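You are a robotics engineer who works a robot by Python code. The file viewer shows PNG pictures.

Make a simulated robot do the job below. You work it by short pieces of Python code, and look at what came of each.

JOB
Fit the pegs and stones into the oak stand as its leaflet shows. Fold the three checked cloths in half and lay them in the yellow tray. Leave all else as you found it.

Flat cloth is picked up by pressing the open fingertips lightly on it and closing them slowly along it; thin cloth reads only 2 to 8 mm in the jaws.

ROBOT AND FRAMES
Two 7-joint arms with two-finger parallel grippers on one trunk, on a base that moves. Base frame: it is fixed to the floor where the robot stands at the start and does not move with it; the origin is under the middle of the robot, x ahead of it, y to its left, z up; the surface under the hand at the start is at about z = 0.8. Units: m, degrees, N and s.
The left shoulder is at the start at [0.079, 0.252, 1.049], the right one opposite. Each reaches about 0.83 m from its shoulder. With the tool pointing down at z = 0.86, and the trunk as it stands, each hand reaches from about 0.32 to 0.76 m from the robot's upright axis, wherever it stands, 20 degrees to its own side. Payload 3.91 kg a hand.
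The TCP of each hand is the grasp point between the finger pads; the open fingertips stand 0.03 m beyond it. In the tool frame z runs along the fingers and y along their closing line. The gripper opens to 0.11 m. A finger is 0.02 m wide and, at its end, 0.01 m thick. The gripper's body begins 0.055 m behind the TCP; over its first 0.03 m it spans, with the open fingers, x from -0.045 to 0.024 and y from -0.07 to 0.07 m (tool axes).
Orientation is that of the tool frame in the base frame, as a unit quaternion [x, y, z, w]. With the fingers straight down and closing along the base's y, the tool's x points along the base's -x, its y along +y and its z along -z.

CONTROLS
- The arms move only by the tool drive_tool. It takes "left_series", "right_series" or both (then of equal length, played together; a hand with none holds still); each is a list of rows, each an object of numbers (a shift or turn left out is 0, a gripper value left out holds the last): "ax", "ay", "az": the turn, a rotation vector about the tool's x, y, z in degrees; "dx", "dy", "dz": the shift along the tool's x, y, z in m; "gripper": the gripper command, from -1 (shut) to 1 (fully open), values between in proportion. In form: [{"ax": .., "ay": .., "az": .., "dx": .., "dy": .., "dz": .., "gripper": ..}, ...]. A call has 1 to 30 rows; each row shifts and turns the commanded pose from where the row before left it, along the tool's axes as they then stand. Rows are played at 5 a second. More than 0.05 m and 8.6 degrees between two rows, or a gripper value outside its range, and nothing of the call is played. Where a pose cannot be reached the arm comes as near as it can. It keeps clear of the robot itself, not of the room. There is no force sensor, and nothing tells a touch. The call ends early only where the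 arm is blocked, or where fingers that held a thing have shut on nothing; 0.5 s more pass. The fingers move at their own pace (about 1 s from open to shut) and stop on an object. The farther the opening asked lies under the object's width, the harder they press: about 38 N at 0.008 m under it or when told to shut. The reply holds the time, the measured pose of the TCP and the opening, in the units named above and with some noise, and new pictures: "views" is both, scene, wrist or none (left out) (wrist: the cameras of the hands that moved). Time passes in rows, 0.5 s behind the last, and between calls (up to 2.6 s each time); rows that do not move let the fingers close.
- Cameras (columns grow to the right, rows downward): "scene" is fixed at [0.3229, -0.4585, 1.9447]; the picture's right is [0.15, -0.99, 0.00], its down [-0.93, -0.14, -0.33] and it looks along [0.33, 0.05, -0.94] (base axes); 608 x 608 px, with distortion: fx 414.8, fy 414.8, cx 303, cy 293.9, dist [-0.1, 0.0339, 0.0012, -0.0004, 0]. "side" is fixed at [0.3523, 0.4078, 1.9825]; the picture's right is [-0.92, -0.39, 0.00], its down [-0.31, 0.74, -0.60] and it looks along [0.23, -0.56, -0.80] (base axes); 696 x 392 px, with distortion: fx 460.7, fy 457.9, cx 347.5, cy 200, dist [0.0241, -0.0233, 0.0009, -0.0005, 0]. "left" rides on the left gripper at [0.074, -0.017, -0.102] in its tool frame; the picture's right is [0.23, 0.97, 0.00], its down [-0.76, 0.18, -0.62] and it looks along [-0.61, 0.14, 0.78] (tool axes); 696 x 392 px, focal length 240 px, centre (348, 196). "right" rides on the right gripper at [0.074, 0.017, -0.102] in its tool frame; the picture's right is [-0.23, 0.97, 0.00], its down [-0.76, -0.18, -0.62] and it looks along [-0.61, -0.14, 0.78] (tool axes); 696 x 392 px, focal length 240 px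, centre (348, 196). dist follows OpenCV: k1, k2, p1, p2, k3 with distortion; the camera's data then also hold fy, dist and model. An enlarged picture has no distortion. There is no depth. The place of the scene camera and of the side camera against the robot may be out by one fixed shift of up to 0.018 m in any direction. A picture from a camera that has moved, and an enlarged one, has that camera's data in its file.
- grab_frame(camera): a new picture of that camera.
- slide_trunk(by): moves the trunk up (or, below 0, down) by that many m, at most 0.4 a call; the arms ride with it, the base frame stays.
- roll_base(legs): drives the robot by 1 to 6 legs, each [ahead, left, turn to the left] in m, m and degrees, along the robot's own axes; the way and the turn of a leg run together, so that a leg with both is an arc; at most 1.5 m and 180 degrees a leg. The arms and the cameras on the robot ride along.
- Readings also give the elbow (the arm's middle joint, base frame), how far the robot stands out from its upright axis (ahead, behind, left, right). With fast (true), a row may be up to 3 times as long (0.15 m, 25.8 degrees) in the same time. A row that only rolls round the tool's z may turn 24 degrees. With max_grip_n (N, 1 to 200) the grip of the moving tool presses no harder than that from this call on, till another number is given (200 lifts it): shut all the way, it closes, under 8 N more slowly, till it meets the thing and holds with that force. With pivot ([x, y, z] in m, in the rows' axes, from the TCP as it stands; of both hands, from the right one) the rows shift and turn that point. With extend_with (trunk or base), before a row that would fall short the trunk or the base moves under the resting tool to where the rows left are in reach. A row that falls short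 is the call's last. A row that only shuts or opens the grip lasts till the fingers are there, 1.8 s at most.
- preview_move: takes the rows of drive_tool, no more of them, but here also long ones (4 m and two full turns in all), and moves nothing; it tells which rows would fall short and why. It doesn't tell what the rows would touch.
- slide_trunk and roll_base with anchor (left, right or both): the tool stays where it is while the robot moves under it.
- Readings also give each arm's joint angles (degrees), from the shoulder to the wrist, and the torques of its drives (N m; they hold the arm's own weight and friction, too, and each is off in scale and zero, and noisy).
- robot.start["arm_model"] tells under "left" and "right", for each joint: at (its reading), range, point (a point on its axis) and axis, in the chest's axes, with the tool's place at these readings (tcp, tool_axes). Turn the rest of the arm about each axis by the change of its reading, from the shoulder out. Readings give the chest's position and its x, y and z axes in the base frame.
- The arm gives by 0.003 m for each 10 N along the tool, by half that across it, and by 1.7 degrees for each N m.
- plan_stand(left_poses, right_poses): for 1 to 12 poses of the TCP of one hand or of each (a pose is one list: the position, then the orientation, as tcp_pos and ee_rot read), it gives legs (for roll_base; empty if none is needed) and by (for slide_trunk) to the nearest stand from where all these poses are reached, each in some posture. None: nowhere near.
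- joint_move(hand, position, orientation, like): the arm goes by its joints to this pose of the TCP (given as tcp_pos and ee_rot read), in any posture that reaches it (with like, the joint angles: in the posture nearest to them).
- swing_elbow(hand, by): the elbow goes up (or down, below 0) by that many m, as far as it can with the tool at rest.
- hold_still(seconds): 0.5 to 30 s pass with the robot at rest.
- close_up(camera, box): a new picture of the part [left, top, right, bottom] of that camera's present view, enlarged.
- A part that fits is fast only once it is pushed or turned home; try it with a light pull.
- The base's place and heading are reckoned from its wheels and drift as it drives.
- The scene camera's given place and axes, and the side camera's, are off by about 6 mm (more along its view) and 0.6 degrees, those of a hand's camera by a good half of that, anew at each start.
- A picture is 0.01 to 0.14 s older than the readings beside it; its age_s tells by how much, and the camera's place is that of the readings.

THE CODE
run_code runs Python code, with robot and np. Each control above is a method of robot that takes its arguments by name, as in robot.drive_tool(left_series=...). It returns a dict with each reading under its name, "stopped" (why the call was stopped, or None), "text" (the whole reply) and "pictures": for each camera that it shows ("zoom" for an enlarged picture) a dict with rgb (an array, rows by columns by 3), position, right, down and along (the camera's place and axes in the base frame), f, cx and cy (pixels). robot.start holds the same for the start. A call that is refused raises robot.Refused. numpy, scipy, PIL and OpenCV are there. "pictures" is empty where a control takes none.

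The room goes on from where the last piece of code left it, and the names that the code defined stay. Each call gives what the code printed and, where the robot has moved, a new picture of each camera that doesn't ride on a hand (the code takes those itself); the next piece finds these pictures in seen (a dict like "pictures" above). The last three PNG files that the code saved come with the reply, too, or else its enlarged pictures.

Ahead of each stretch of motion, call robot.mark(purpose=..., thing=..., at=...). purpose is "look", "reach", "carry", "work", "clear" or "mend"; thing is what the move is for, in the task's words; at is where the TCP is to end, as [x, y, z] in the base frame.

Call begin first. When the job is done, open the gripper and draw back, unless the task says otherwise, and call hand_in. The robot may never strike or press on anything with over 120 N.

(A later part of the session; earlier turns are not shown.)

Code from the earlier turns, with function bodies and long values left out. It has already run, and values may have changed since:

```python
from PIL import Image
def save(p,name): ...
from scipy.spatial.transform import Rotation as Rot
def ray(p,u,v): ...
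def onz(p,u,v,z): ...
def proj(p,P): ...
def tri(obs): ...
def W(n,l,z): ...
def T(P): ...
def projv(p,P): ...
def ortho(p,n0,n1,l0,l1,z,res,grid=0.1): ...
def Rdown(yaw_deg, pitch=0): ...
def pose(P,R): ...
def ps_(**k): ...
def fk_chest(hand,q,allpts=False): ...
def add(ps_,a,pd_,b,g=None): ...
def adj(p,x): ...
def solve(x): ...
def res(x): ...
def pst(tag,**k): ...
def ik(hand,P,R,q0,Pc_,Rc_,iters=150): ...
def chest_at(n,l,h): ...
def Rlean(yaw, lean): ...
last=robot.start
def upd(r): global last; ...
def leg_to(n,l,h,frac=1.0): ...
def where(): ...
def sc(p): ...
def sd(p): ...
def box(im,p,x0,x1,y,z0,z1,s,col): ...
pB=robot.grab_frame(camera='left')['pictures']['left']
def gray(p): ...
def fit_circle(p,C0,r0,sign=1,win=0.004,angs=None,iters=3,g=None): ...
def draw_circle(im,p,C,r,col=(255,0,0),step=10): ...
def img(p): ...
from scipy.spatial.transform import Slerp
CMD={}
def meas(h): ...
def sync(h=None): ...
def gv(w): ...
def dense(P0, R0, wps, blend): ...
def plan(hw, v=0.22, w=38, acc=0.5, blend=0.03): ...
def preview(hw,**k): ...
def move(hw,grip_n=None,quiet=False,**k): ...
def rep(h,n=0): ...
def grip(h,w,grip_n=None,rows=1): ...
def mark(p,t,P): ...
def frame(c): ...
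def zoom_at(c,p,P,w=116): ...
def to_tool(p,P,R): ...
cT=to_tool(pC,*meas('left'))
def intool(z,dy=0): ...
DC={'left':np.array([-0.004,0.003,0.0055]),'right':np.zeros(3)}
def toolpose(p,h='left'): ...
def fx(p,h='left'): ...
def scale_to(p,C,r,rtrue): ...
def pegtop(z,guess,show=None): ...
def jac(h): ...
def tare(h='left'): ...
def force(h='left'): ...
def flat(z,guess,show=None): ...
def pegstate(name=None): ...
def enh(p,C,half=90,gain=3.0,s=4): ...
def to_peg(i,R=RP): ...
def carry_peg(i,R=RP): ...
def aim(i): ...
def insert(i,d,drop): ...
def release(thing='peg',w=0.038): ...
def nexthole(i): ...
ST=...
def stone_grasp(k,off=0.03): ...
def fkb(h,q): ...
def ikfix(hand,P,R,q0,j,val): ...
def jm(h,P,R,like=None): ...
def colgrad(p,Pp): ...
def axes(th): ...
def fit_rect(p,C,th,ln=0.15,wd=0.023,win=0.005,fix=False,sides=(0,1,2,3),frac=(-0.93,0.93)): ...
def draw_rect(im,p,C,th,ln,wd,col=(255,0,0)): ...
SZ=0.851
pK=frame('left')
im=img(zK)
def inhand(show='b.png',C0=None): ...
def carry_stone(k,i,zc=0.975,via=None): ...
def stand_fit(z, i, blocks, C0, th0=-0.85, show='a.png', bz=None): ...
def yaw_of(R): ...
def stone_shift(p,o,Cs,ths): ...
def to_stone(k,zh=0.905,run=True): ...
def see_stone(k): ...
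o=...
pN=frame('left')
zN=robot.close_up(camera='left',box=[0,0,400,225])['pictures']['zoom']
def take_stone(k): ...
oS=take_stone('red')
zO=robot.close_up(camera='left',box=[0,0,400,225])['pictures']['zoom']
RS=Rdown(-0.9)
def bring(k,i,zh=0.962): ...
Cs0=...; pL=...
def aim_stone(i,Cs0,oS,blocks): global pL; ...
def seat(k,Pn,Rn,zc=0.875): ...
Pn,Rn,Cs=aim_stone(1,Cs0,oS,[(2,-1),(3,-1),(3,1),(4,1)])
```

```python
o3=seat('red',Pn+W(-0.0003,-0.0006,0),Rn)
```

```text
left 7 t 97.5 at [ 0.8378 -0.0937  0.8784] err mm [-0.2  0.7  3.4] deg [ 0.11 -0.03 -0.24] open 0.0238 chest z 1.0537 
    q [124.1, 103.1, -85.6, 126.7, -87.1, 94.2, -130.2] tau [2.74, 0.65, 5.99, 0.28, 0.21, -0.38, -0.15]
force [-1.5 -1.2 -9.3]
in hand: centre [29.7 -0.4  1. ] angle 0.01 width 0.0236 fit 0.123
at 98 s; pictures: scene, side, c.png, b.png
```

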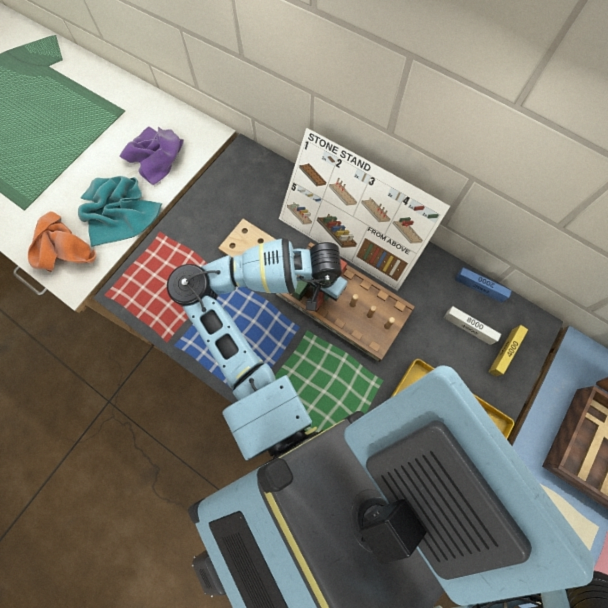

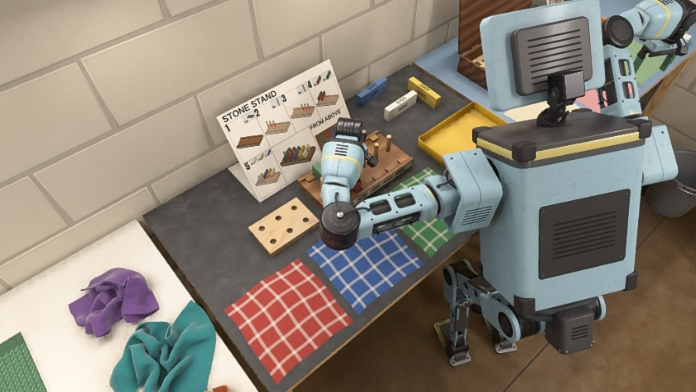

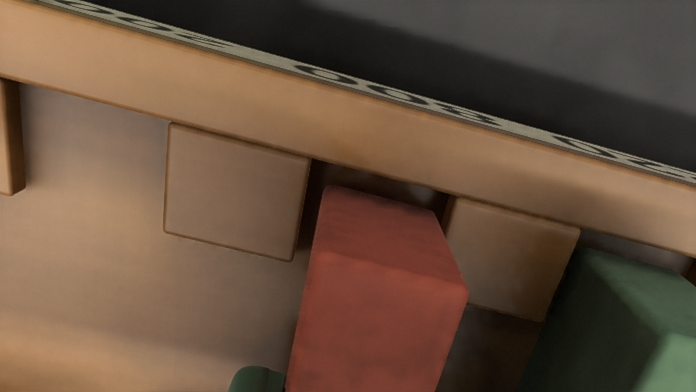

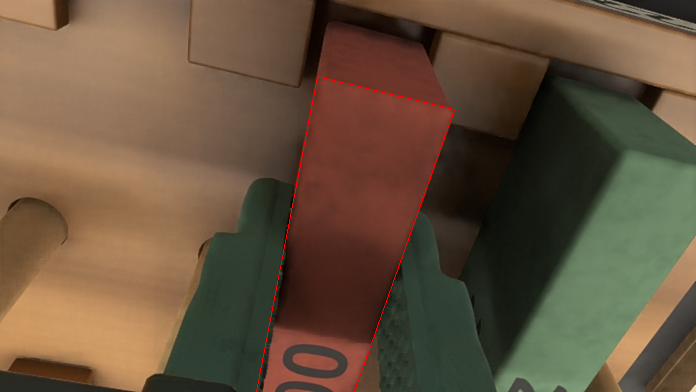

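```python
release('red stone',0.039)
if to_stone('white'):
    o=see_stone('white')
```

```text
left 0 t 98.2 at [ 0.8378 -0.0939  0.8742] err mm [-0.2  0.5 -0.8] deg [0.14 0.09 0.24] open 0.0388 chest z 1.0538 
    q [123.7, 103.2, -86.1, 126.9, -87.5, 93.5, -129.6] tau [4.55, 0.67, 7.16, 0.91, -0.06, -0.1, -0.03]
every row is in reach
left 20 t 102.5 at [ 1.0038 -0.5166  0.9046] err mm [-0.7 -0.1 -0.4] deg [-0.22  0.13 -0.05] open 0.0388 chest z 1.0618 
    q [124.5, 20.7, -84.2, 56.4, -92.1, 95.9, -25.9] tau [21.38, 0.63, 6.28, 1.02, -0.01, -0.07, -0.05]
elbow [ 0.8383 -0.2568  1.063 ]
white [ 1.0025 -0.4885  0.851 ] [1.0929 0.1475 0.0231 0.0449] was [ 1.0038 -0.4865  0.851 ] 1.2603227009226905
at 103 s; pictures: scene, side, a.png
```

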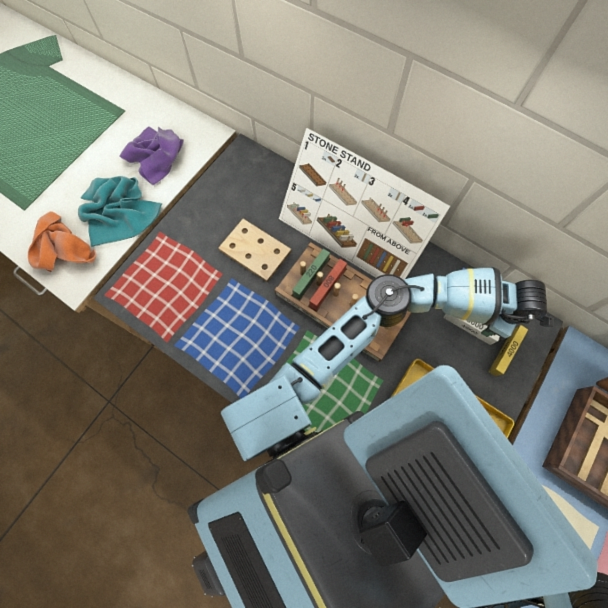

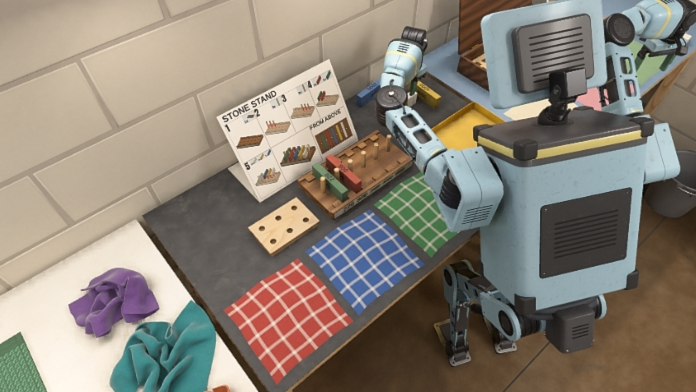

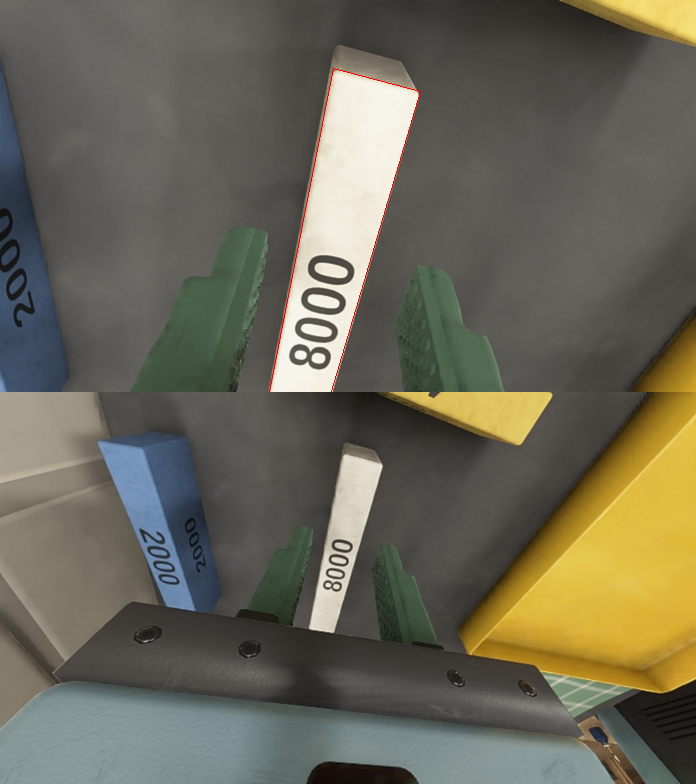

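```python
pW=frame('left');zW=robot.close_up(camera='left',box=[0,0,400,225])['pictures']['zoom']
ST['white']=(o[0],o[1])
oS=take_stone('white')
if 0.022<last['left_opening']<0.026:
    Cs0=bring('white',4);pL=frame('left');save(pL,'a.png')
```

```text
left 4 t 103.7 at [ 1.0025 -0.5179  0.8486] err mm [-0.5  0.6 -0.4] deg [-0.16  0.03  0.05] open 0.0388 chest z 1.0618 
    q [119.7, 20.8, -85.6, 57.1, -94.2, 90.9, -25.5] tau [22.14, 1.27, 6.4, 1.32, -0.08, -0.15, -0.1]
left 0 t 104.2 at [ 1.0026 -0.5178  0.8486] err mm [-0.4  0.6 -0.4] deg [-0.22  0.13  0.05] open 0.0238 chest z 1.0618 
    q [119.7, 20.9, -85.6, 57.2, -94.3, 90.9, -25.5] tau [21.58, 0.73, 6.27, 2.12, 0.15, -0.16, -0.01]
in hand: centre [28.8 -0.3  1. ] angle 0.0 width 0.0229 fit 0.051
every row is in reach
left 17 t 108.1 at [ 0.8364 -0.2627  0.9612] err mm [-0.6  0.7 -0.8] deg [ 0.05  0.22 -0.23] open 0.0238 chest z 1.0601 
    q [126.6, 72.2, -74.2, 125.1, -77.5, 104.9, -99.2] tau [12.76, -0.87, 7.89, -0.1, -0.07, -0.03, -0.02]
elbow [0.766 0.026 1.066]
at 108 s; pictures: scene, side, b.png, a.png
```

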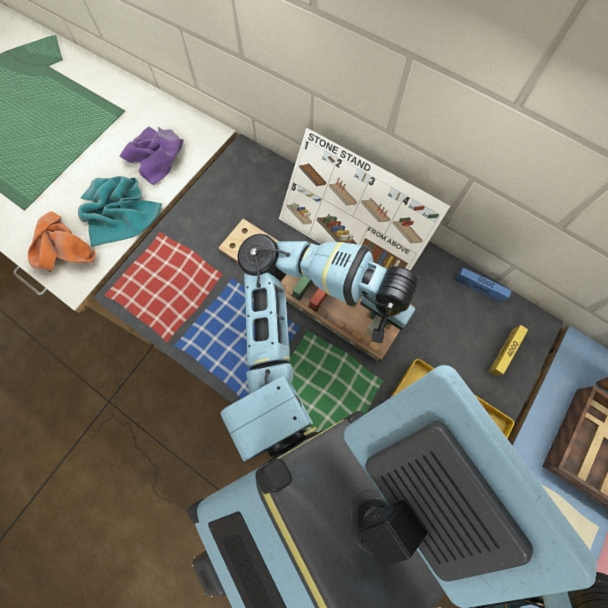

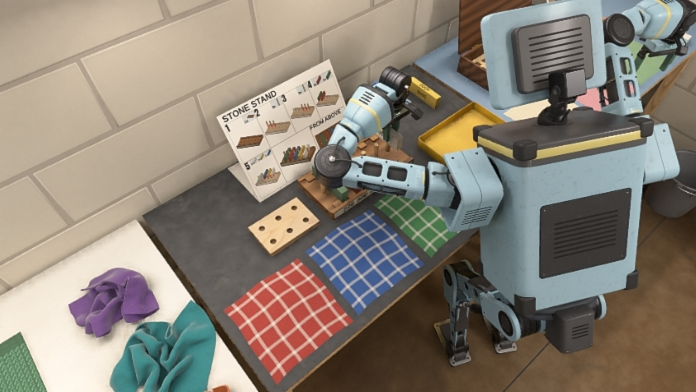

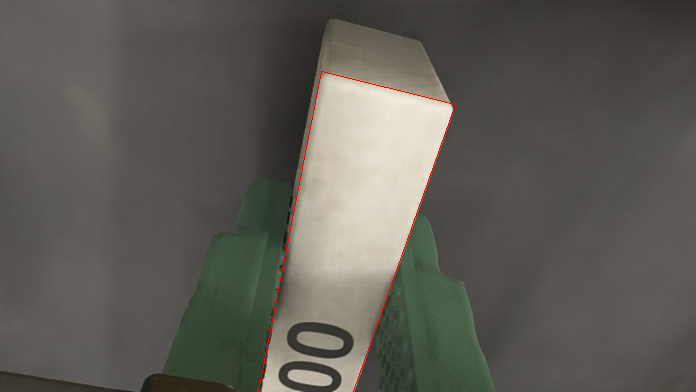

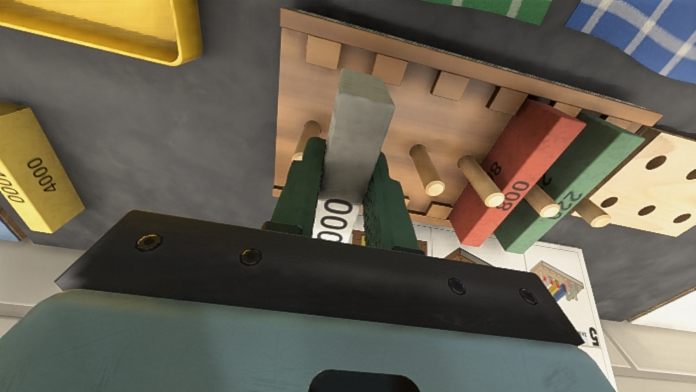

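```python
def aim_stone(i,Cs0,oS,blocks,box=[230,10,600,218]):
    global pL
    pL=frame('left');o2,_=inhand('b.png')
    zL=robot.close_up(camera='left',box=box)['pictures']['zoom']
    Cs,ths=stand_fit(zL,i,blocks,Cs0,th0=-0.9,bz=0.8355)
    o=((oS[0]+o2[0])/2,(oS[1]+o2[1])/2)
    return stone_shift(pL,o,Cs,ths)+(Cs,)
Pn,Rn,Cs=aim_stone(4,Cs0,oS,[(5,-1),(4,-1),(3,-1),(2,-1),(2,1)],[230,20,600,228])
zY=robot.close_up(camera='left',box=[0,90,270,242])['pictures']['zoom']
```

```text
in hand: centre [29.1 -0.1  1. ] angle 0.51 width 0.0236 fit 0.155
  block 5 -1 [ 0.799  -0.2895  0.8355] [-0.8562  0.026   0.0187  0.0509]
  block 4 -1 [ 0.7998 -0.2339  0.8355] [-0.6298  0.026   0.0186  0.0754]
  block 3 -1 [ 0.8    -0.1779  0.8355] [-0.924   0.026   0.0197  0.0515]
  block 2 -1 [ 0.801  -0.1215  0.8355] [-1.0907  0.0267  0.0199  0.0505]
  block 2 1 [ 0.9379 -0.1232  0.8355] [-1.0347  0.0269  0.0191  0.0959]
slot [ 0.8668 -0.2634  0.837 ] angle -0.74 res mm 0.13999999999999999
shift [1.7 0.3 0. ] turn 0.18
at 108 s; pictures: b.png, a.png
```

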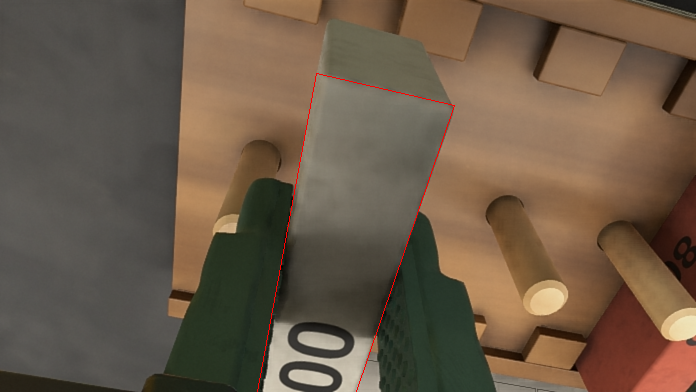

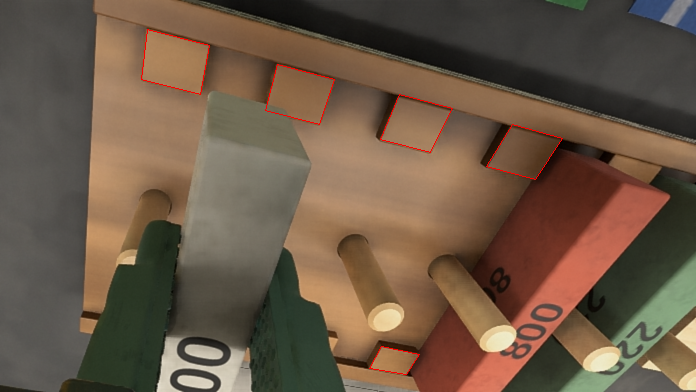

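```python
Pn,Rn=stone_shift(pL,oS,Cs,-0.8)
o3=seat('white',Pn+W(-0.0003,-0.0009,0),Rn)
oy=fit_rect(fx(zY),*ST['yellow'],0.1475,0.0228,win=0.006,sides=(0,1,2,3));print(T(oy[0]),oy[1:])
oyb=fit_rect(fx(pB),*ST['yellow'],0.1475,0.0228,win=0.005,sides=(0,1),frac=(-0.5,0.5));print(T(oyb[0]),oyb[1:])
im=img(zY);draw_rect(im,fx(zY),*oy[:4]);draw_rect(im,fx(zY),*ST['yellow'],0.1475,0.0228,(0,0,255));Image.fromarray(im).save('a.png')
```

```text
shift [1.9 0.4 0. ] turn 0.25
left 7 t 109.8 at [ 0.8386 -0.2637  0.8787] err mm [-0.   0.3  3.7] deg [ 0.2  -0.16 -0.37] open 0.0238 chest z 1.0602 
    q [116.1, 74.0, -78.5, 127.6, -88.5, 95.2, -100.3] tau [8.5, 0.61, 5.27, 0.64, -0.22, -0.1, 0.11]
force [  0.2   0.4 -11.2]
in hand: centre [29.   0.8  1. ] angle 1.41 width 0.0236 fit 0.156
[ 0.9878 -0.6022  0.851 ] (np.float64(-93.02322583811085), np.float64(0.1475000183830575), np.float64(0.017520987905013507), 0.19132552671229097)
Traceback (most recent call last):
  File "code56", line 5, in <module>
    oyb=fit_rect(fx(pB),*ST['yellow'],0.1475,0.0228,win=0.005,sides=(0,1),frac=(-0.5,0.5));print(T(oyb[0]),oyb[1:])
  File "code43", line 25, in fit_rect
    s=least_squares(f,[C[0],C[1],th,ln,wd],loss='cauchy',x_scale=[.001,.001,1,.001,.001])
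  File "code43", line 21, in f
    a,b=axes(x[2]);d=E-np.r_[x[:2],C[2]]
                     ~^~~~~~~~~~~~~~~~~~
ValueError: operands could not be broadcast together with shapes (0,) (3,)
at 110 s; pictures: scene, side, c.png, b.png
```

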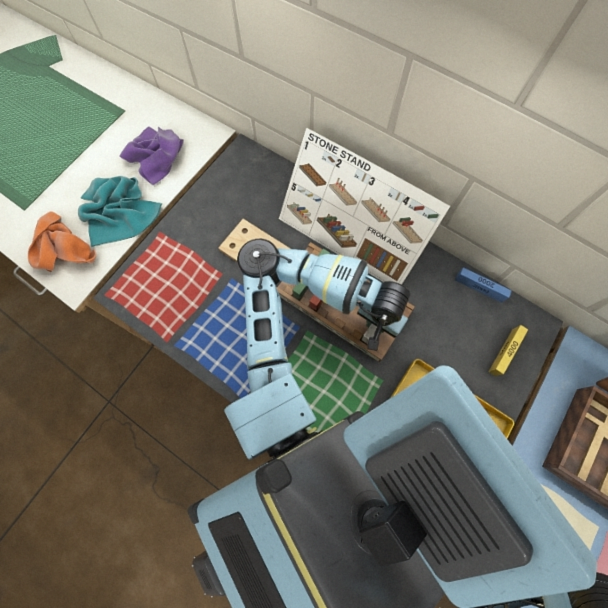

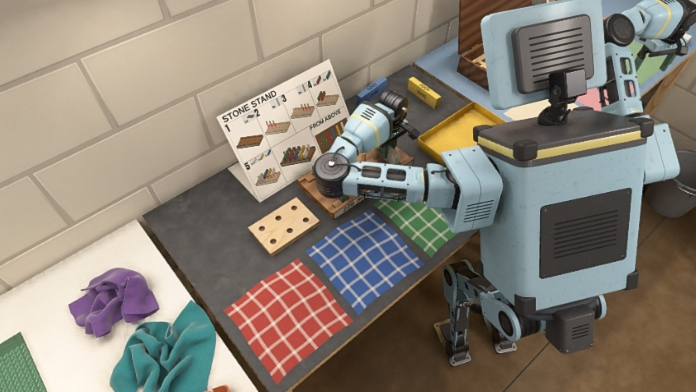

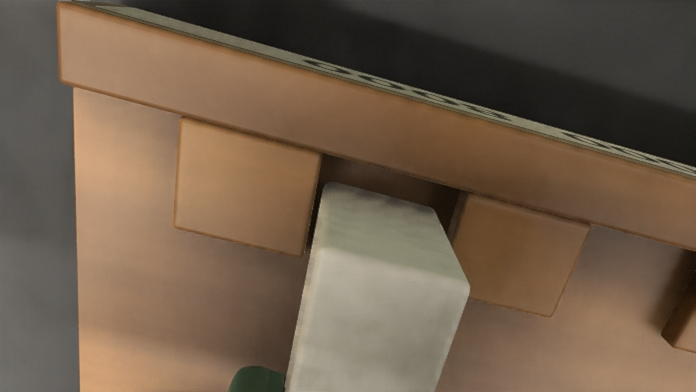

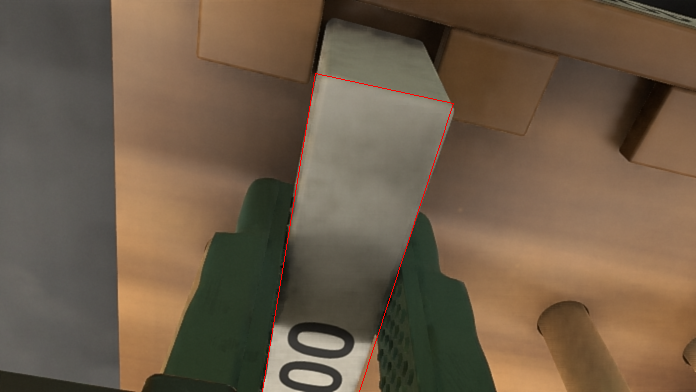

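```python
release('white stone',0.041)
if to_stone('yellow'):
    o=see_stone('yellow')
```

```text
left 0 t 110.4 at [ 0.8387 -0.2638  0.8745] err mm [ 0.1  0.2 -0.5] deg [0.25 0.06 0.21] open 0.0409 chest z 1.0602 
    q [115.7, 74.0, -78.8, 127.7, -89.0, 94.8, -99.8] tau [10.17, 2.6, 7.19, 0.57, -0.06, -0.15, -0.04]
every row is in reach
left 14 t 113.6 at [ 0.9614 -0.6049  0.9046] err mm [-0.6 -0.4 -0.4] deg [ 0.11 -0.03 -0.26] open 0.0409 chest z 1.0603 
    q [124.9, 6.0, -83.4, 44.9, -93.4, 96.2, -117.1] tau [22.01, 0.91, 5.25, 1.9, 0.04, -0.14, 0.01]
elbow [ 0.8107 -0.3376  1.0639]
yellow [ 0.9949 -0.6071  0.851 ] [-92.8407   0.1475   0.0234   0.0485] was [ 0.992 -0.606  0.851] -92.9
at 114 s; pictures: scene, side, a.png
```

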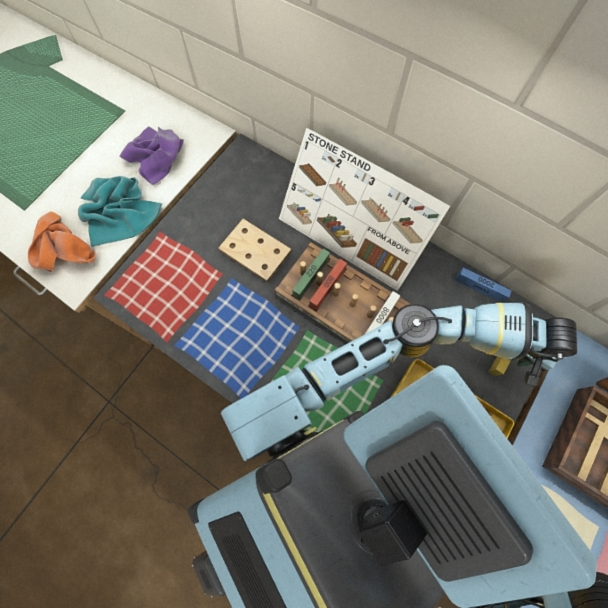

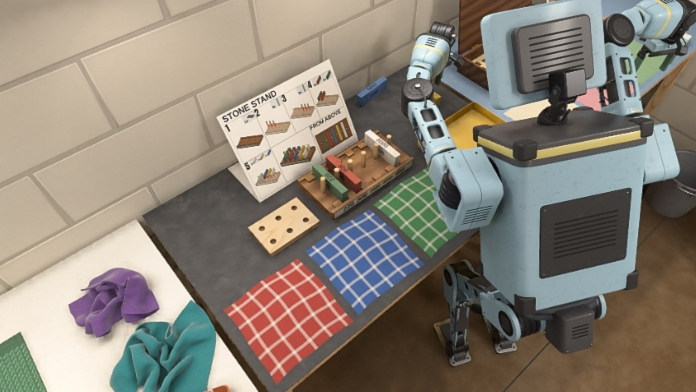

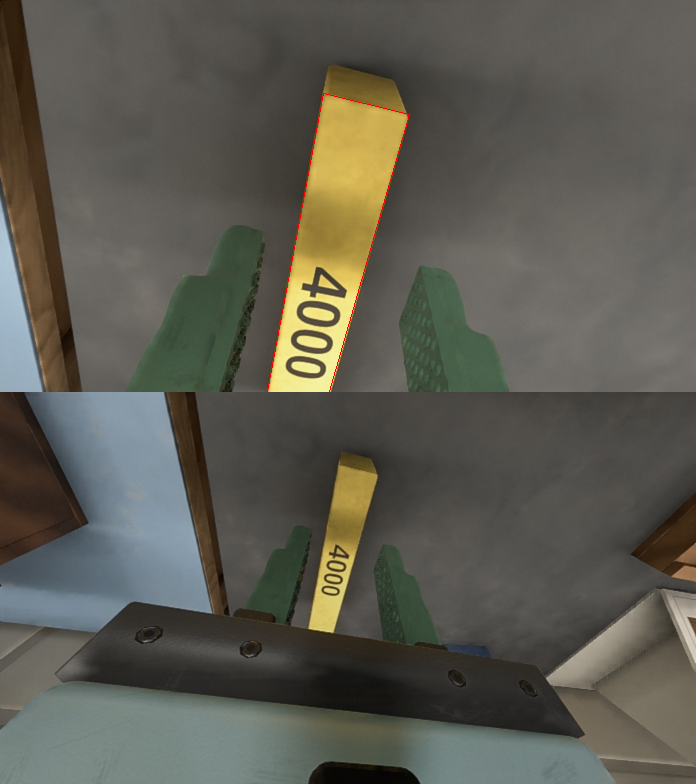

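```python
ST['yellow']=(o[0],o[1])
oS=take_stone('yellow')
if 0.022<last['left_opening']<0.026:
    Cs0=bring('yellow',3)
    Pn,Rn,Cs=aim_stone(3,Cs0,oS,[(4,-1),(3,-1),(2,-1),(5,-1),(5,1)],[160,0,530,208])
```

```text
left 4 t 114.7 at [ 0.9652 -0.6052  0.848 ] err mm [ 0.3  0.4 -1. ] deg [ 0.11 -0.03 -0.32] open 0.0409 chest z 1.0603 
    q [120.1, 5.8, -85.1, 44.0, -95.3, 91.2, -117.9] tau [23.03, -0.41, 5.09, 1.11, 0.1, -0.03, -0.05]
left 0 t 115.5 at [ 0.9652 -0.6051  0.8481] err mm [ 0.3  0.5 -0.9] deg [ 0.11 -0.03 -0.18] open 0.0238 chest z 1.0603 
    q [120.1, 5.8, -85.1, 44.0, -95.3, 91.2, -117.8] tau [22.62, 0.38, 5.39, 1.33, 0.08, -0.08, -0.16]
in hand: centre [30.  -0.2  1. ] angle 0.35 width 0.0236 fit 0.087
every row is in reach
left 14 t 118.8 at [ 0.8378 -0.2065  0.9616] err mm [ 0.4  0.7 -0.4] deg [ 0.14  0.08 -0.23] open 0.0238 chest z 1.0603 
    q [128.6, 82.2, -75.7, 126.4, -77.2, 105.5, -107.9] tau [8.97, -1.27, 7.7, -0.63, 0.05, 0.05, -0.04]
elbow [0.7242 0.0669 1.0638]
in hand: centre [30.2 -0.3  1. ] angle 0.25 width 0.0236 fit 0.055
  block 4 -1 [ 0.7991 -0.234   0.8355] [-0.8795  0.0264  0.0187  0.0507]
  block 3 -1 [ 0.7994 -0.1781  0.8355] [-0.4143  0.0259  0.0198  0.0535]
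  block 2 -1 [ 0.8003 -0.1219  0.8355] [-1.1039  0.0264  0.0198  0.049 ]
  block 5 -1 [ 0.7981 -0.29    0.8355] [-0.8616  0.0246  0.0187  0.0632]
  block 5 1 [ 0.9339 -0.2925  0.8355] [-2.7146  0.0253  0.0191  0.1885]
slot [ 0.8669 -0.2072  0.836 ] angle -0.88 res mm 0.06
shift [-0.8  0.3  0. ] turn 0.03
at 119 s; pictures: scene, side, b.png, a.png
```

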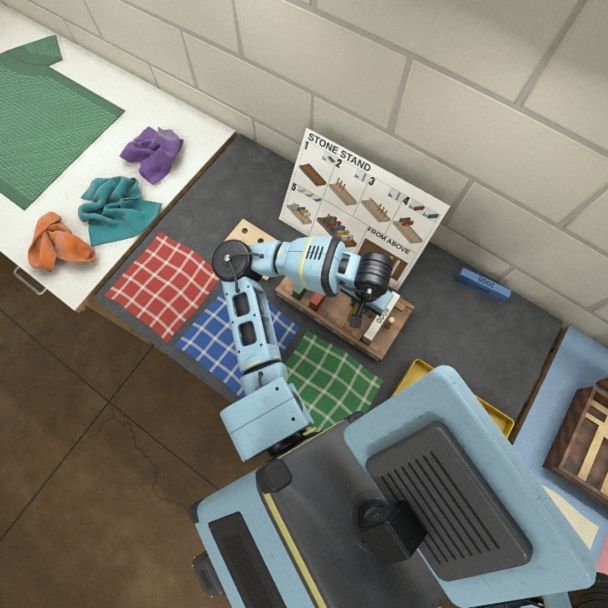

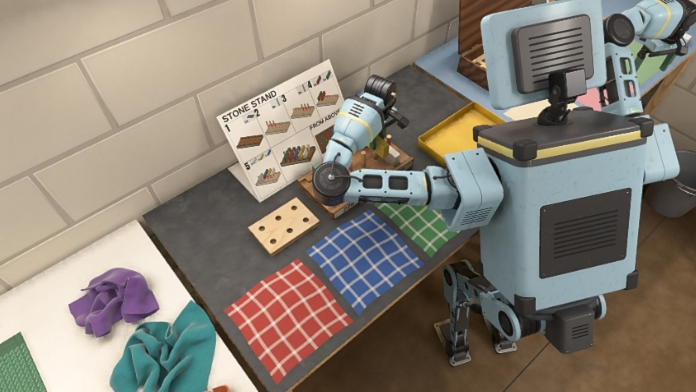

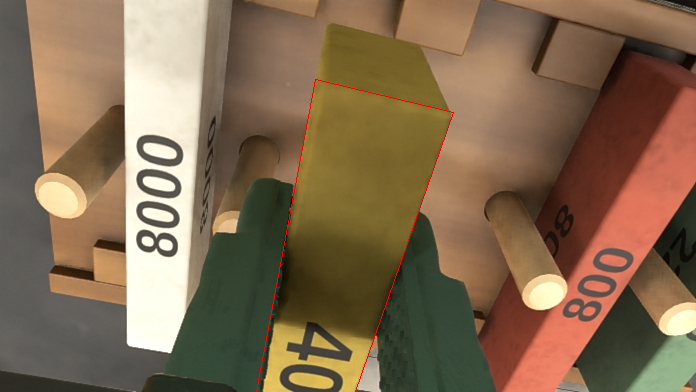

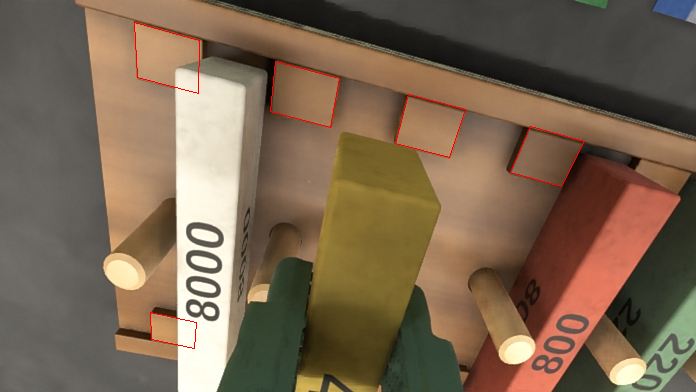

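```python
o3=seat('yellow',Pn+W(-0.0002,-0.0004,0),Rn)
if last['left_tcp_pos'][2]<0.8797: release('yellow stone',0.039)
Image.fromarray(np.vstack([img(zN),img(zW)])).save('a.png')
imx=img(zW);ob=fit_rect(fx(zW),*ST['blue'],0.1475,0.0228,win=0.004,sides=(0,1,3),frac=(-0.95,0.3));print('blue',T(ob[0]),ob[1:])
for uv in[(323,10),(337,150),(355,330)]: print('table back edge',T(onz(fx(zN),*uv,0.801)))
for uv in[(131,210),(583,342),(56,289)]: print('gripper bar corner',onz({**intool(pK),'position':cT['position']+DC['left']},*uv,-0.055))
```

```text
left 7 t 120.5 at [ 0.8367 -0.2064  0.878 ] err mm [0.3 0.9 3. ] deg [ 0.11 -0.03 -0.26] open 0.0238 chest z 1.0604 
    q [117.8, 84.9, -80.8, 129.7, -87.8, 93.5, -109.1] tau [6.62, 1.75, 5.9, 1.11, -0.04, -0.35, -0.1]
force [-0.4 -0.6 -7.1]
in hand: centre [30.2  1.   1. ] angle 1.52 width 0.0236 fit 0.159
left 0 t 121.1 at [ 0.8371 -0.2064  0.8741] err mm [ 0.6  0.9 -0.9] deg [ 0.14  0.09 -0.26] open 0.0388 chest z 1.0602 
    q [117.4, 85.0, -81.1, 129.8, -88.3, 92.9, -109.1] tau [7.44, 1.97, 6.8, 0.64, -0.05, -0.13, 0.01]
blue [ 1.1264 -0.4632  0.851 ] (np.float64(5.3486844152581465), np.float64(0.14750000267327848), np.float64(0.023183295140688207), 0.050131679969314495)
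table back edge [ 1.1764 -0.5211  0.801 ]
table back edge [ 1.1778 -0.4697  0.801 ]
table back edge [ 1.1805 -0.3639  0.801 ]
gripper bar corner [ 0.0231 -0.054  -0.055 ]
gripper bar corner [-0.0156  0.1083 -0.055 ]
gripper bar corner [-0.0197 -0.0883 -0.055 ]
at 121 s; pictures: scene, side, c.png, b.png, a.png
```

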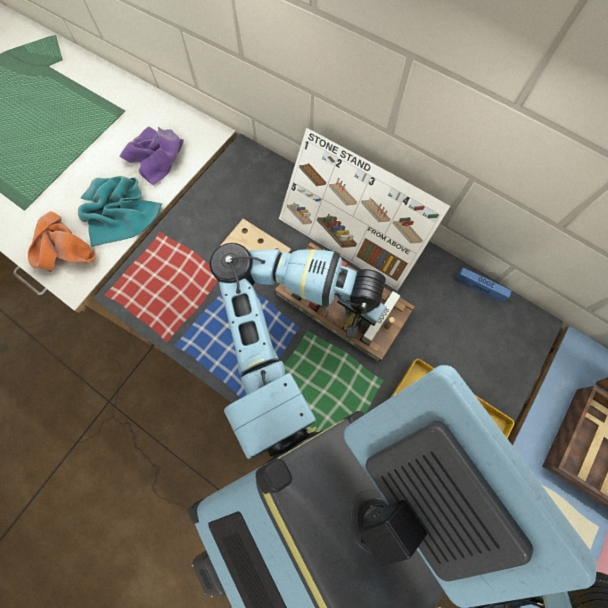

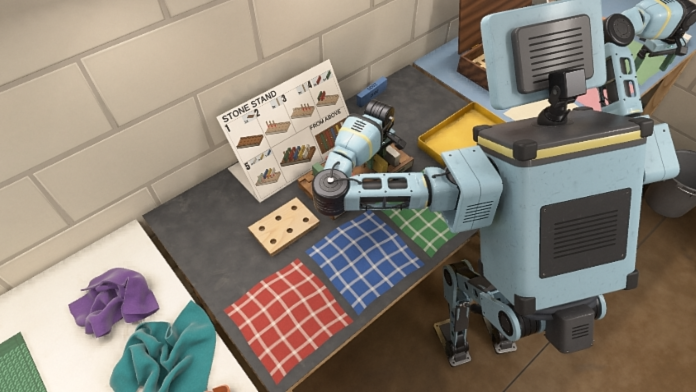

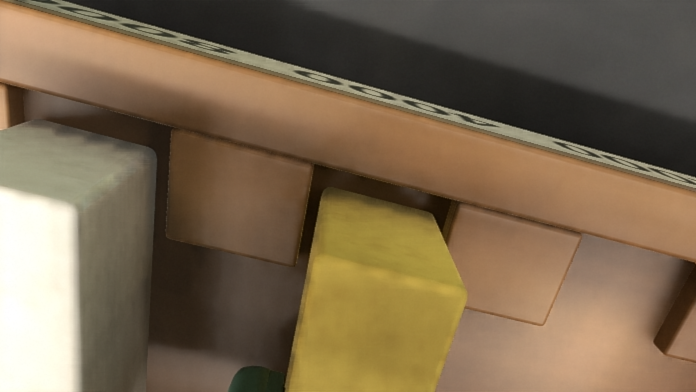

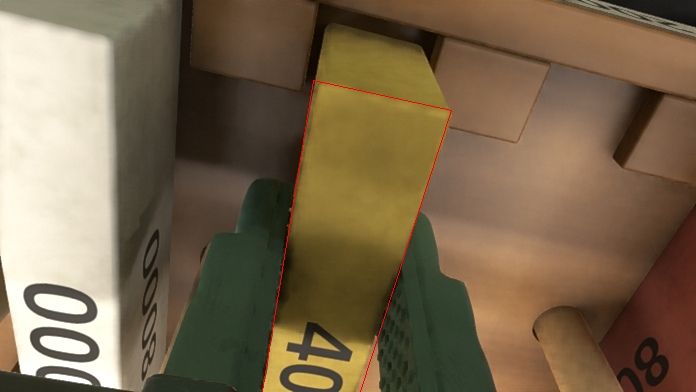

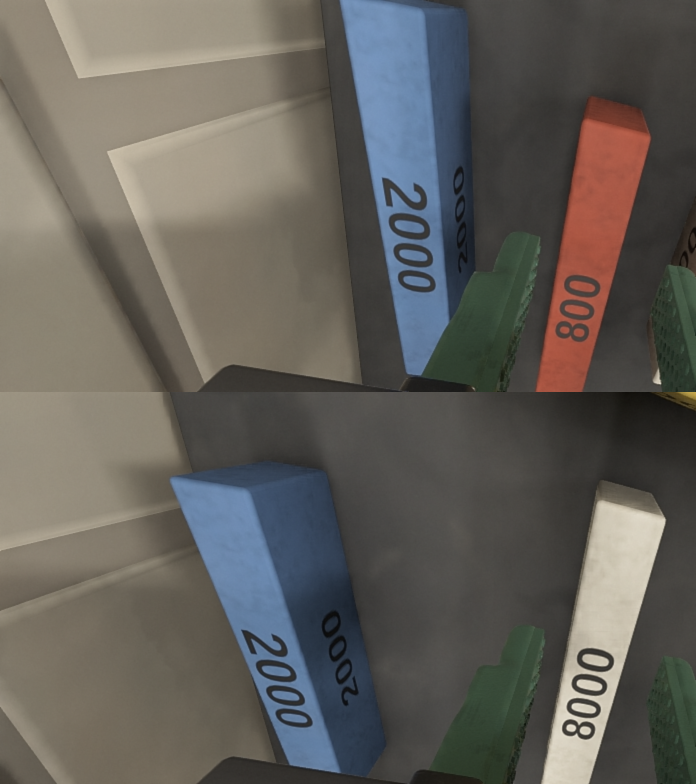

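```python
ST['blue']=(W(1.1275,-0.4625,SZ),5.35)
def blue_grasp():
    C,th=ST['blue'];R0=Rdown(90+th);a,b=axes(th)
    R=Rot.from_rotvec(-a*np.radians(20)).as_matrix()@R0
    return C+R0[:,0]*0.03-[0,0,0.015]-R[:,2]*0.0155,R
Pg,Rg=blue_grasp();print(T(Pg),T(Rg[:,2]),T(Rg[:,1]))
P,R=CMD['left'];Ph=Pg-Rg[:,2]*0.06
hw={'left':[(np.r_[P[:2],0.965],R,None,0.15),(Pg-Rg[:,2]*0.12,Rg,0.047),(Ph,Rg,None,0.12)]}
preview({'left':hw['left']+[(Pg,Rg,None)]},blend=0.035)
```

```text
[ 1.125  -0.4929  0.8506] [ 0.3405  0.0319 -0.9397] [-0.9356 -0.0876 -0.342 ]
23 rows: every row is in reach
at 121 s; pictures: scene, side
```

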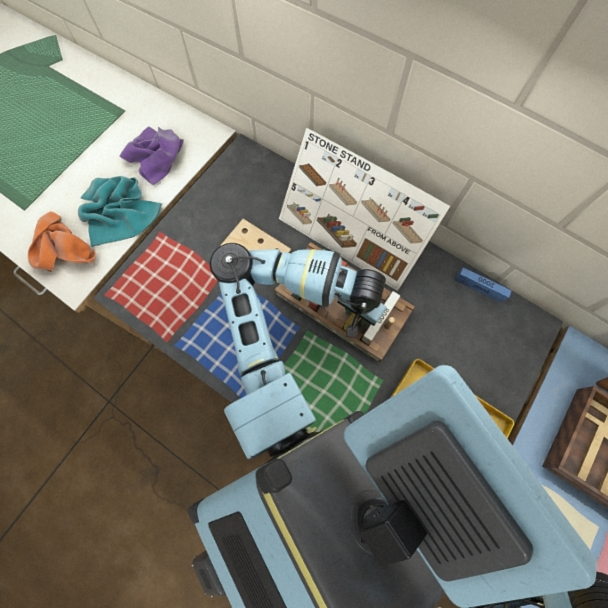

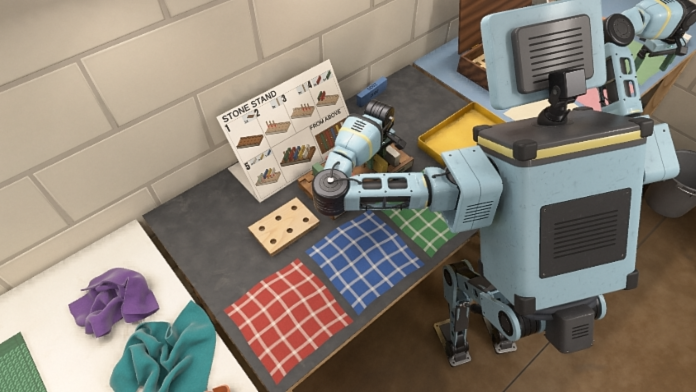

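```python
mark('reach','blue stone',Pg);move(hw,blend=0.035);print('elbow',T(last['left_elbow']))
o=see_stone('blue')
r=robot.close_up(camera='side',box=[350,0,470,110]);save(r['pictures']['zoom'],'b.png')
r=robot.close_up(camera='scene',box=[440,215,570,345]);save(r['pictures']['zoom'],'c.png')
```

```text
left 21 t 125.8 at [ 1.1042 -0.4953  0.9063] err mm [-0.4 -0.5 -0.6] deg [ 0.13 -0.06 -0.05] open 0.0479 chest z 1.0593 
    q [125.2, 18.2, -86.6, 44.9, -108.7, 84.1, -30.5] tau [23.49, 1.15, 5.18, 0.96, -0.32, -0.22, -0.04]
elbow [ 0.8354 -0.2716  1.0619]
blue [ 1.1283 -0.4612  0.851 ] [5.41   0.1475 0.0229 0.0491] was [ 1.1275 -0.4625  0.851 ] 5.35
at 126 s; pictures: scene, side, a.png, b.png, c.png
```

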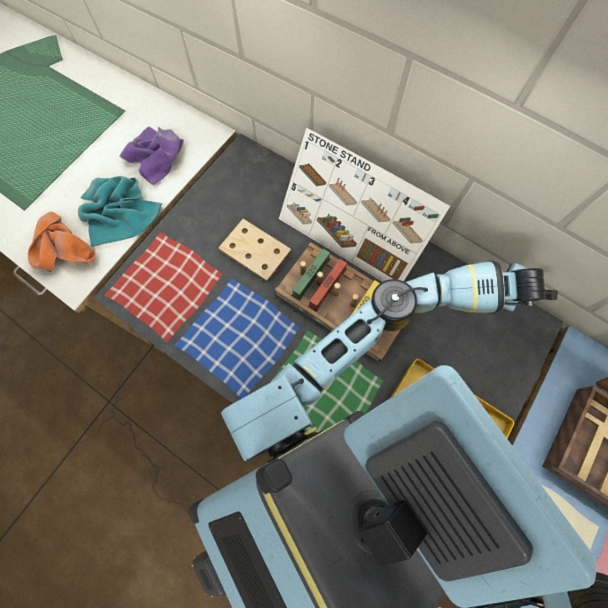

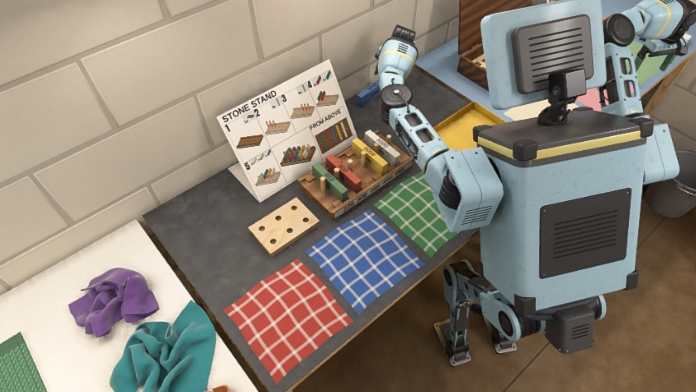

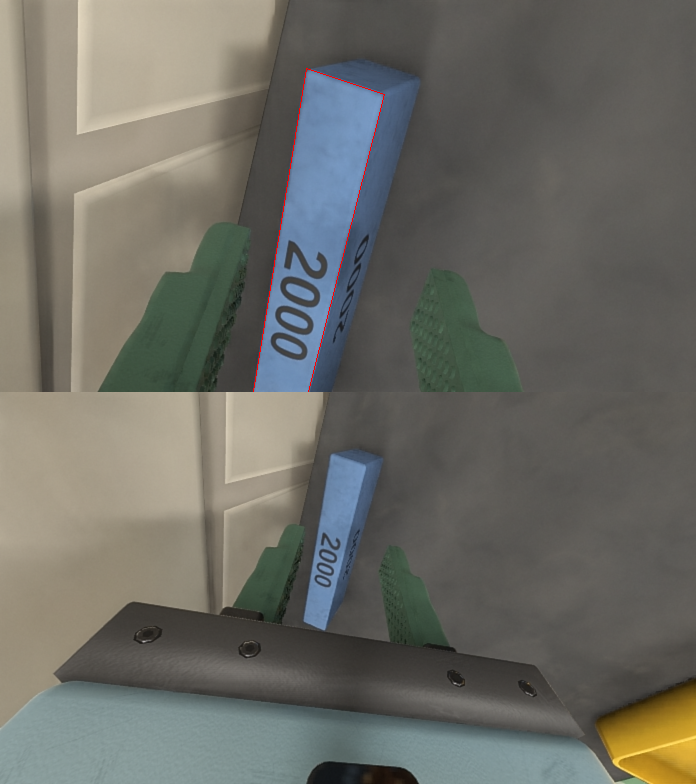

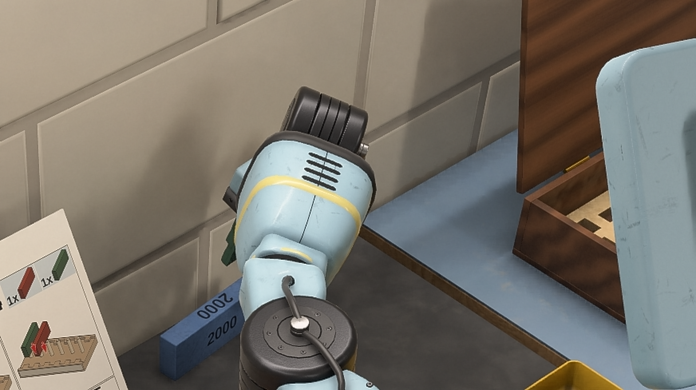

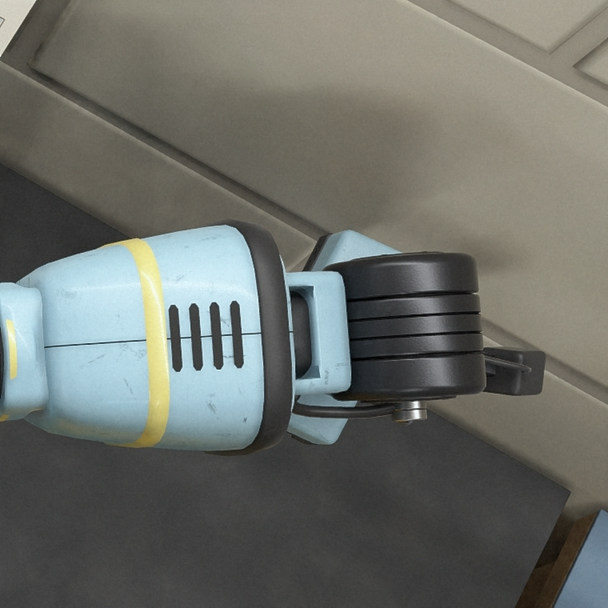

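```python
zQ=robot.close_up(camera='left',box=[190,30,510,210])['pictures']['zoom']
wl=[tri([(fx(zN),*a),(fx(zQ),*b)]) for a,b in[((78,77),(77,134)),((107,151),(74,194))]]
for P_,e in wl: print('wall',T(P_),e)
ST['blue']=(o[0],o[1]);Pg,Rg=blue_grasp()
print('far fingertip',T(Pg+Rg@np.array([0,-0.035,0.03])),'body corner',T(Pg+Rg@np.array([0.024,-0.06,-0.055])))
if min(T(w[0])[0] for w in wl)>1.176:
    mark('reach','blue stone',Pg)
    move({'left':[(Pg,Rg,None,0.07)]})
    r=robot.close_up(camera='left',box=[200,60,500,229]);save(r['pictures']['zoom'],'a.png')
    grip('left',0.0);oS=inhand('b.png',W(0.03,0,0.002))[0]
```

```text
wall [ 1.1862 -0.5061  0.8902] [0.0003, 0.0003]
wall [ 1.1863 -0.4899  0.8911] [0.0004, 0.0004]
far fingertip [ 1.1688 -0.4875  0.8343] body corner [ 1.1655 -0.5119  0.9228]
left 5 t 127.2 at [ 1.1252 -0.491   0.8492] err mm [-0.7  0.5 -1.4] deg [ 0.13 -0.06 -0.11] open 0.0479 chest z 1.0593 
    q [120.4, 14.1, -87.2, 33.7, -109.4, 77.0, -36.0] tau [23.72, 1.38, 3.55, 1.19, -0.22, -0.23, -0.02]
left 0 t 128.0 at [ 1.1254 -0.4909  0.8506] err mm [-0.4  0.6  0. ] deg [ 0.08  0.21 -0.03] open 0.0238 chest z 1.0593 
    q [120.5, 14.0, -87.1, 33.2, -109.1, 77.1, -36.3] tau [23.52, 1.07, 3.81, 0.29, -0.65, -0.46, -0.16]
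in hand: centre [28.6 -0.6  2. ] angle 0.01 width 0.0223 fit 0.055
at 128 s; pictures: scene, side, a.png, b.png
```

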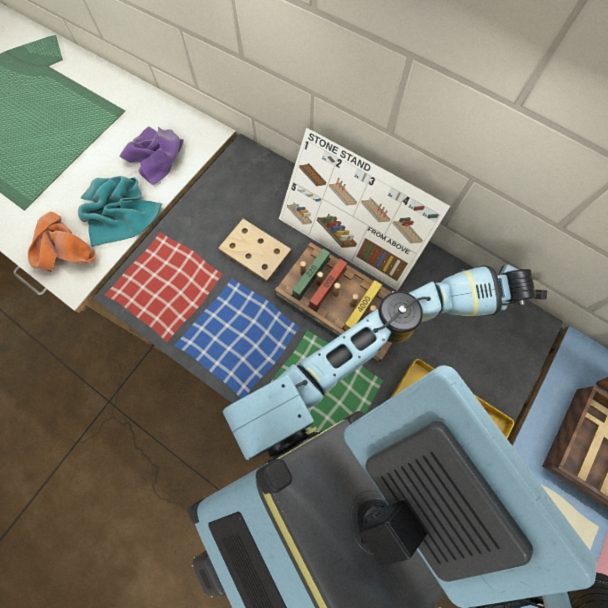

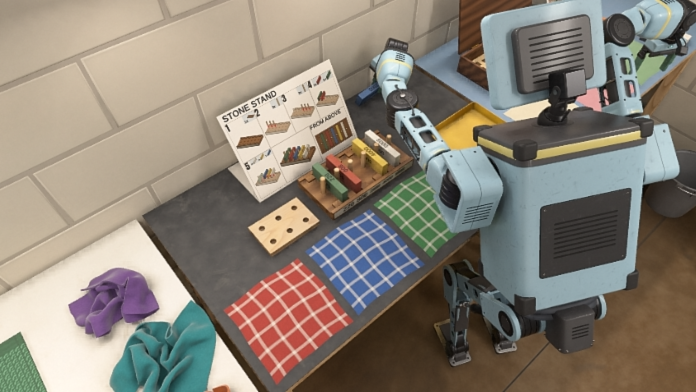

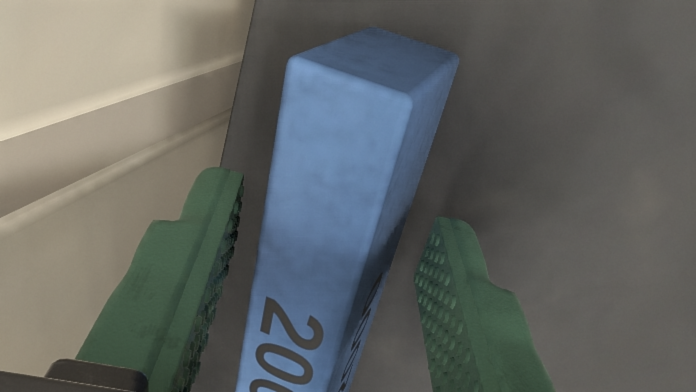

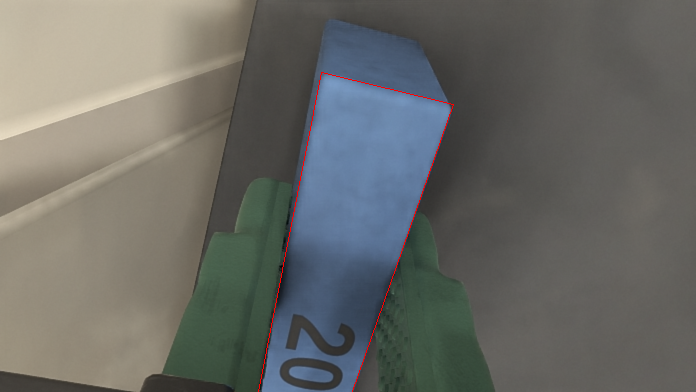

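```python
oS=(W(0.029,-0.0004,0.0005),-90.0)
P,R=CMD['left'];Cs0=W(0.8672,-0.151,0);Ph=np.r_[(Cs0+RS[:,0]*0.029)[:2],0.962]
sl=Slerp([0,1],Rot.from_matrix([R,RS]))
hw={'left':[(P-R[:,2]*0.07,R,None,0.13),(W(1.02,-0.44,0.98),sl(0.2).as_matrix(),None),(Ph,RS,None)]}
o_=plan(hw,blend=0.035);t=robot.preview_move(left_series=o_['left'][0][:30])['text'];print(t)
ends=np.array([T(e[0]+e[1]@np.array([-0.105,0,0.05])) for e in o_['left'][1]]);print(ends.round(3))
if 'every row' in t:
    mark('carry','blue stone',np.r_[Ph[:2],0.878]);move(hw,blend=0.035);print('elbow',T(last['left_elbow']))
    Pn,Rn,Cs=aim_stone(2,Cs0,oS,[(3,-1),(2,-1),(4,-1),(1,-1)],[160,0,530,208])
```

```text
every row is in reach
[[ 1.128 -0.386  0.818]
 [ 1.119 -0.387  0.842]
 [ 1.107 -0.384  0.864]
 [ 1.098 -0.376  0.883]
 [ 1.083 -0.36   0.906]
 [ 1.062 -0.341  0.929]
 [ 1.051 -0.32   0.936]
 [ 1.051 -0.308  0.936]
 [ 1.044 -0.287  0.935]
 [ 1.036 -0.267  0.933]
 [ 1.027 -0.249  0.931]
 [ 1.017 -0.232  0.929]
 [ 1.006 -0.215  0.926]
 [ 0.993 -0.199  0.923]
 [ 0.978 -0.184  0.92 ]
 [ 0.962 -0.169  0.916]
 [ 0.949 -0.157  0.913]
 [ 0.943 -0.152  0.912]]
left 18 t 132.1 at [ 0.8389 -0.1499  0.9617] err mm [ 0.7  0.6 -0.3] deg [0.16 0.2  0.1 ] open 0.0238 chest z 1.0589 
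    q [130.3, 91.4, -76.7, 125.6, -77.6, 106.9, -117.6] tau [7.01, -1.21, 7.8, -0.48, -0.04, -0.2, 0.04]
elbow [0.6816 0.0973 1.0582]
in hand: centre [29.2 -0.4  1. ] angle 0.33 width 0.0234 fit 0.148
  block 3 -1 [ 0.7986 -0.1779  0.8355] [-0.773   0.0263  0.0197  0.051 ]
  block 2 -1 [ 0.7994 -0.1218  0.8355] [-1.1342  0.0263  0.0197  0.054 ]
  block 4 -1 [ 0.7983 -0.2337  0.8355] [-0.9191  0.0261  0.0188  0.052 ]
  block 1 -1 [ 0.8003 -0.0657  0.8355] [-0.4822  0.0262  0.02    0.083 ]
slot [ 0.8669 -0.1509  0.8359] angle -0.87 res mm 0.04000000000000001
shift [-0.8  0.1  0. ] turn -0.12
at 132 s; pictures: scene, side, b.png, a.png
```

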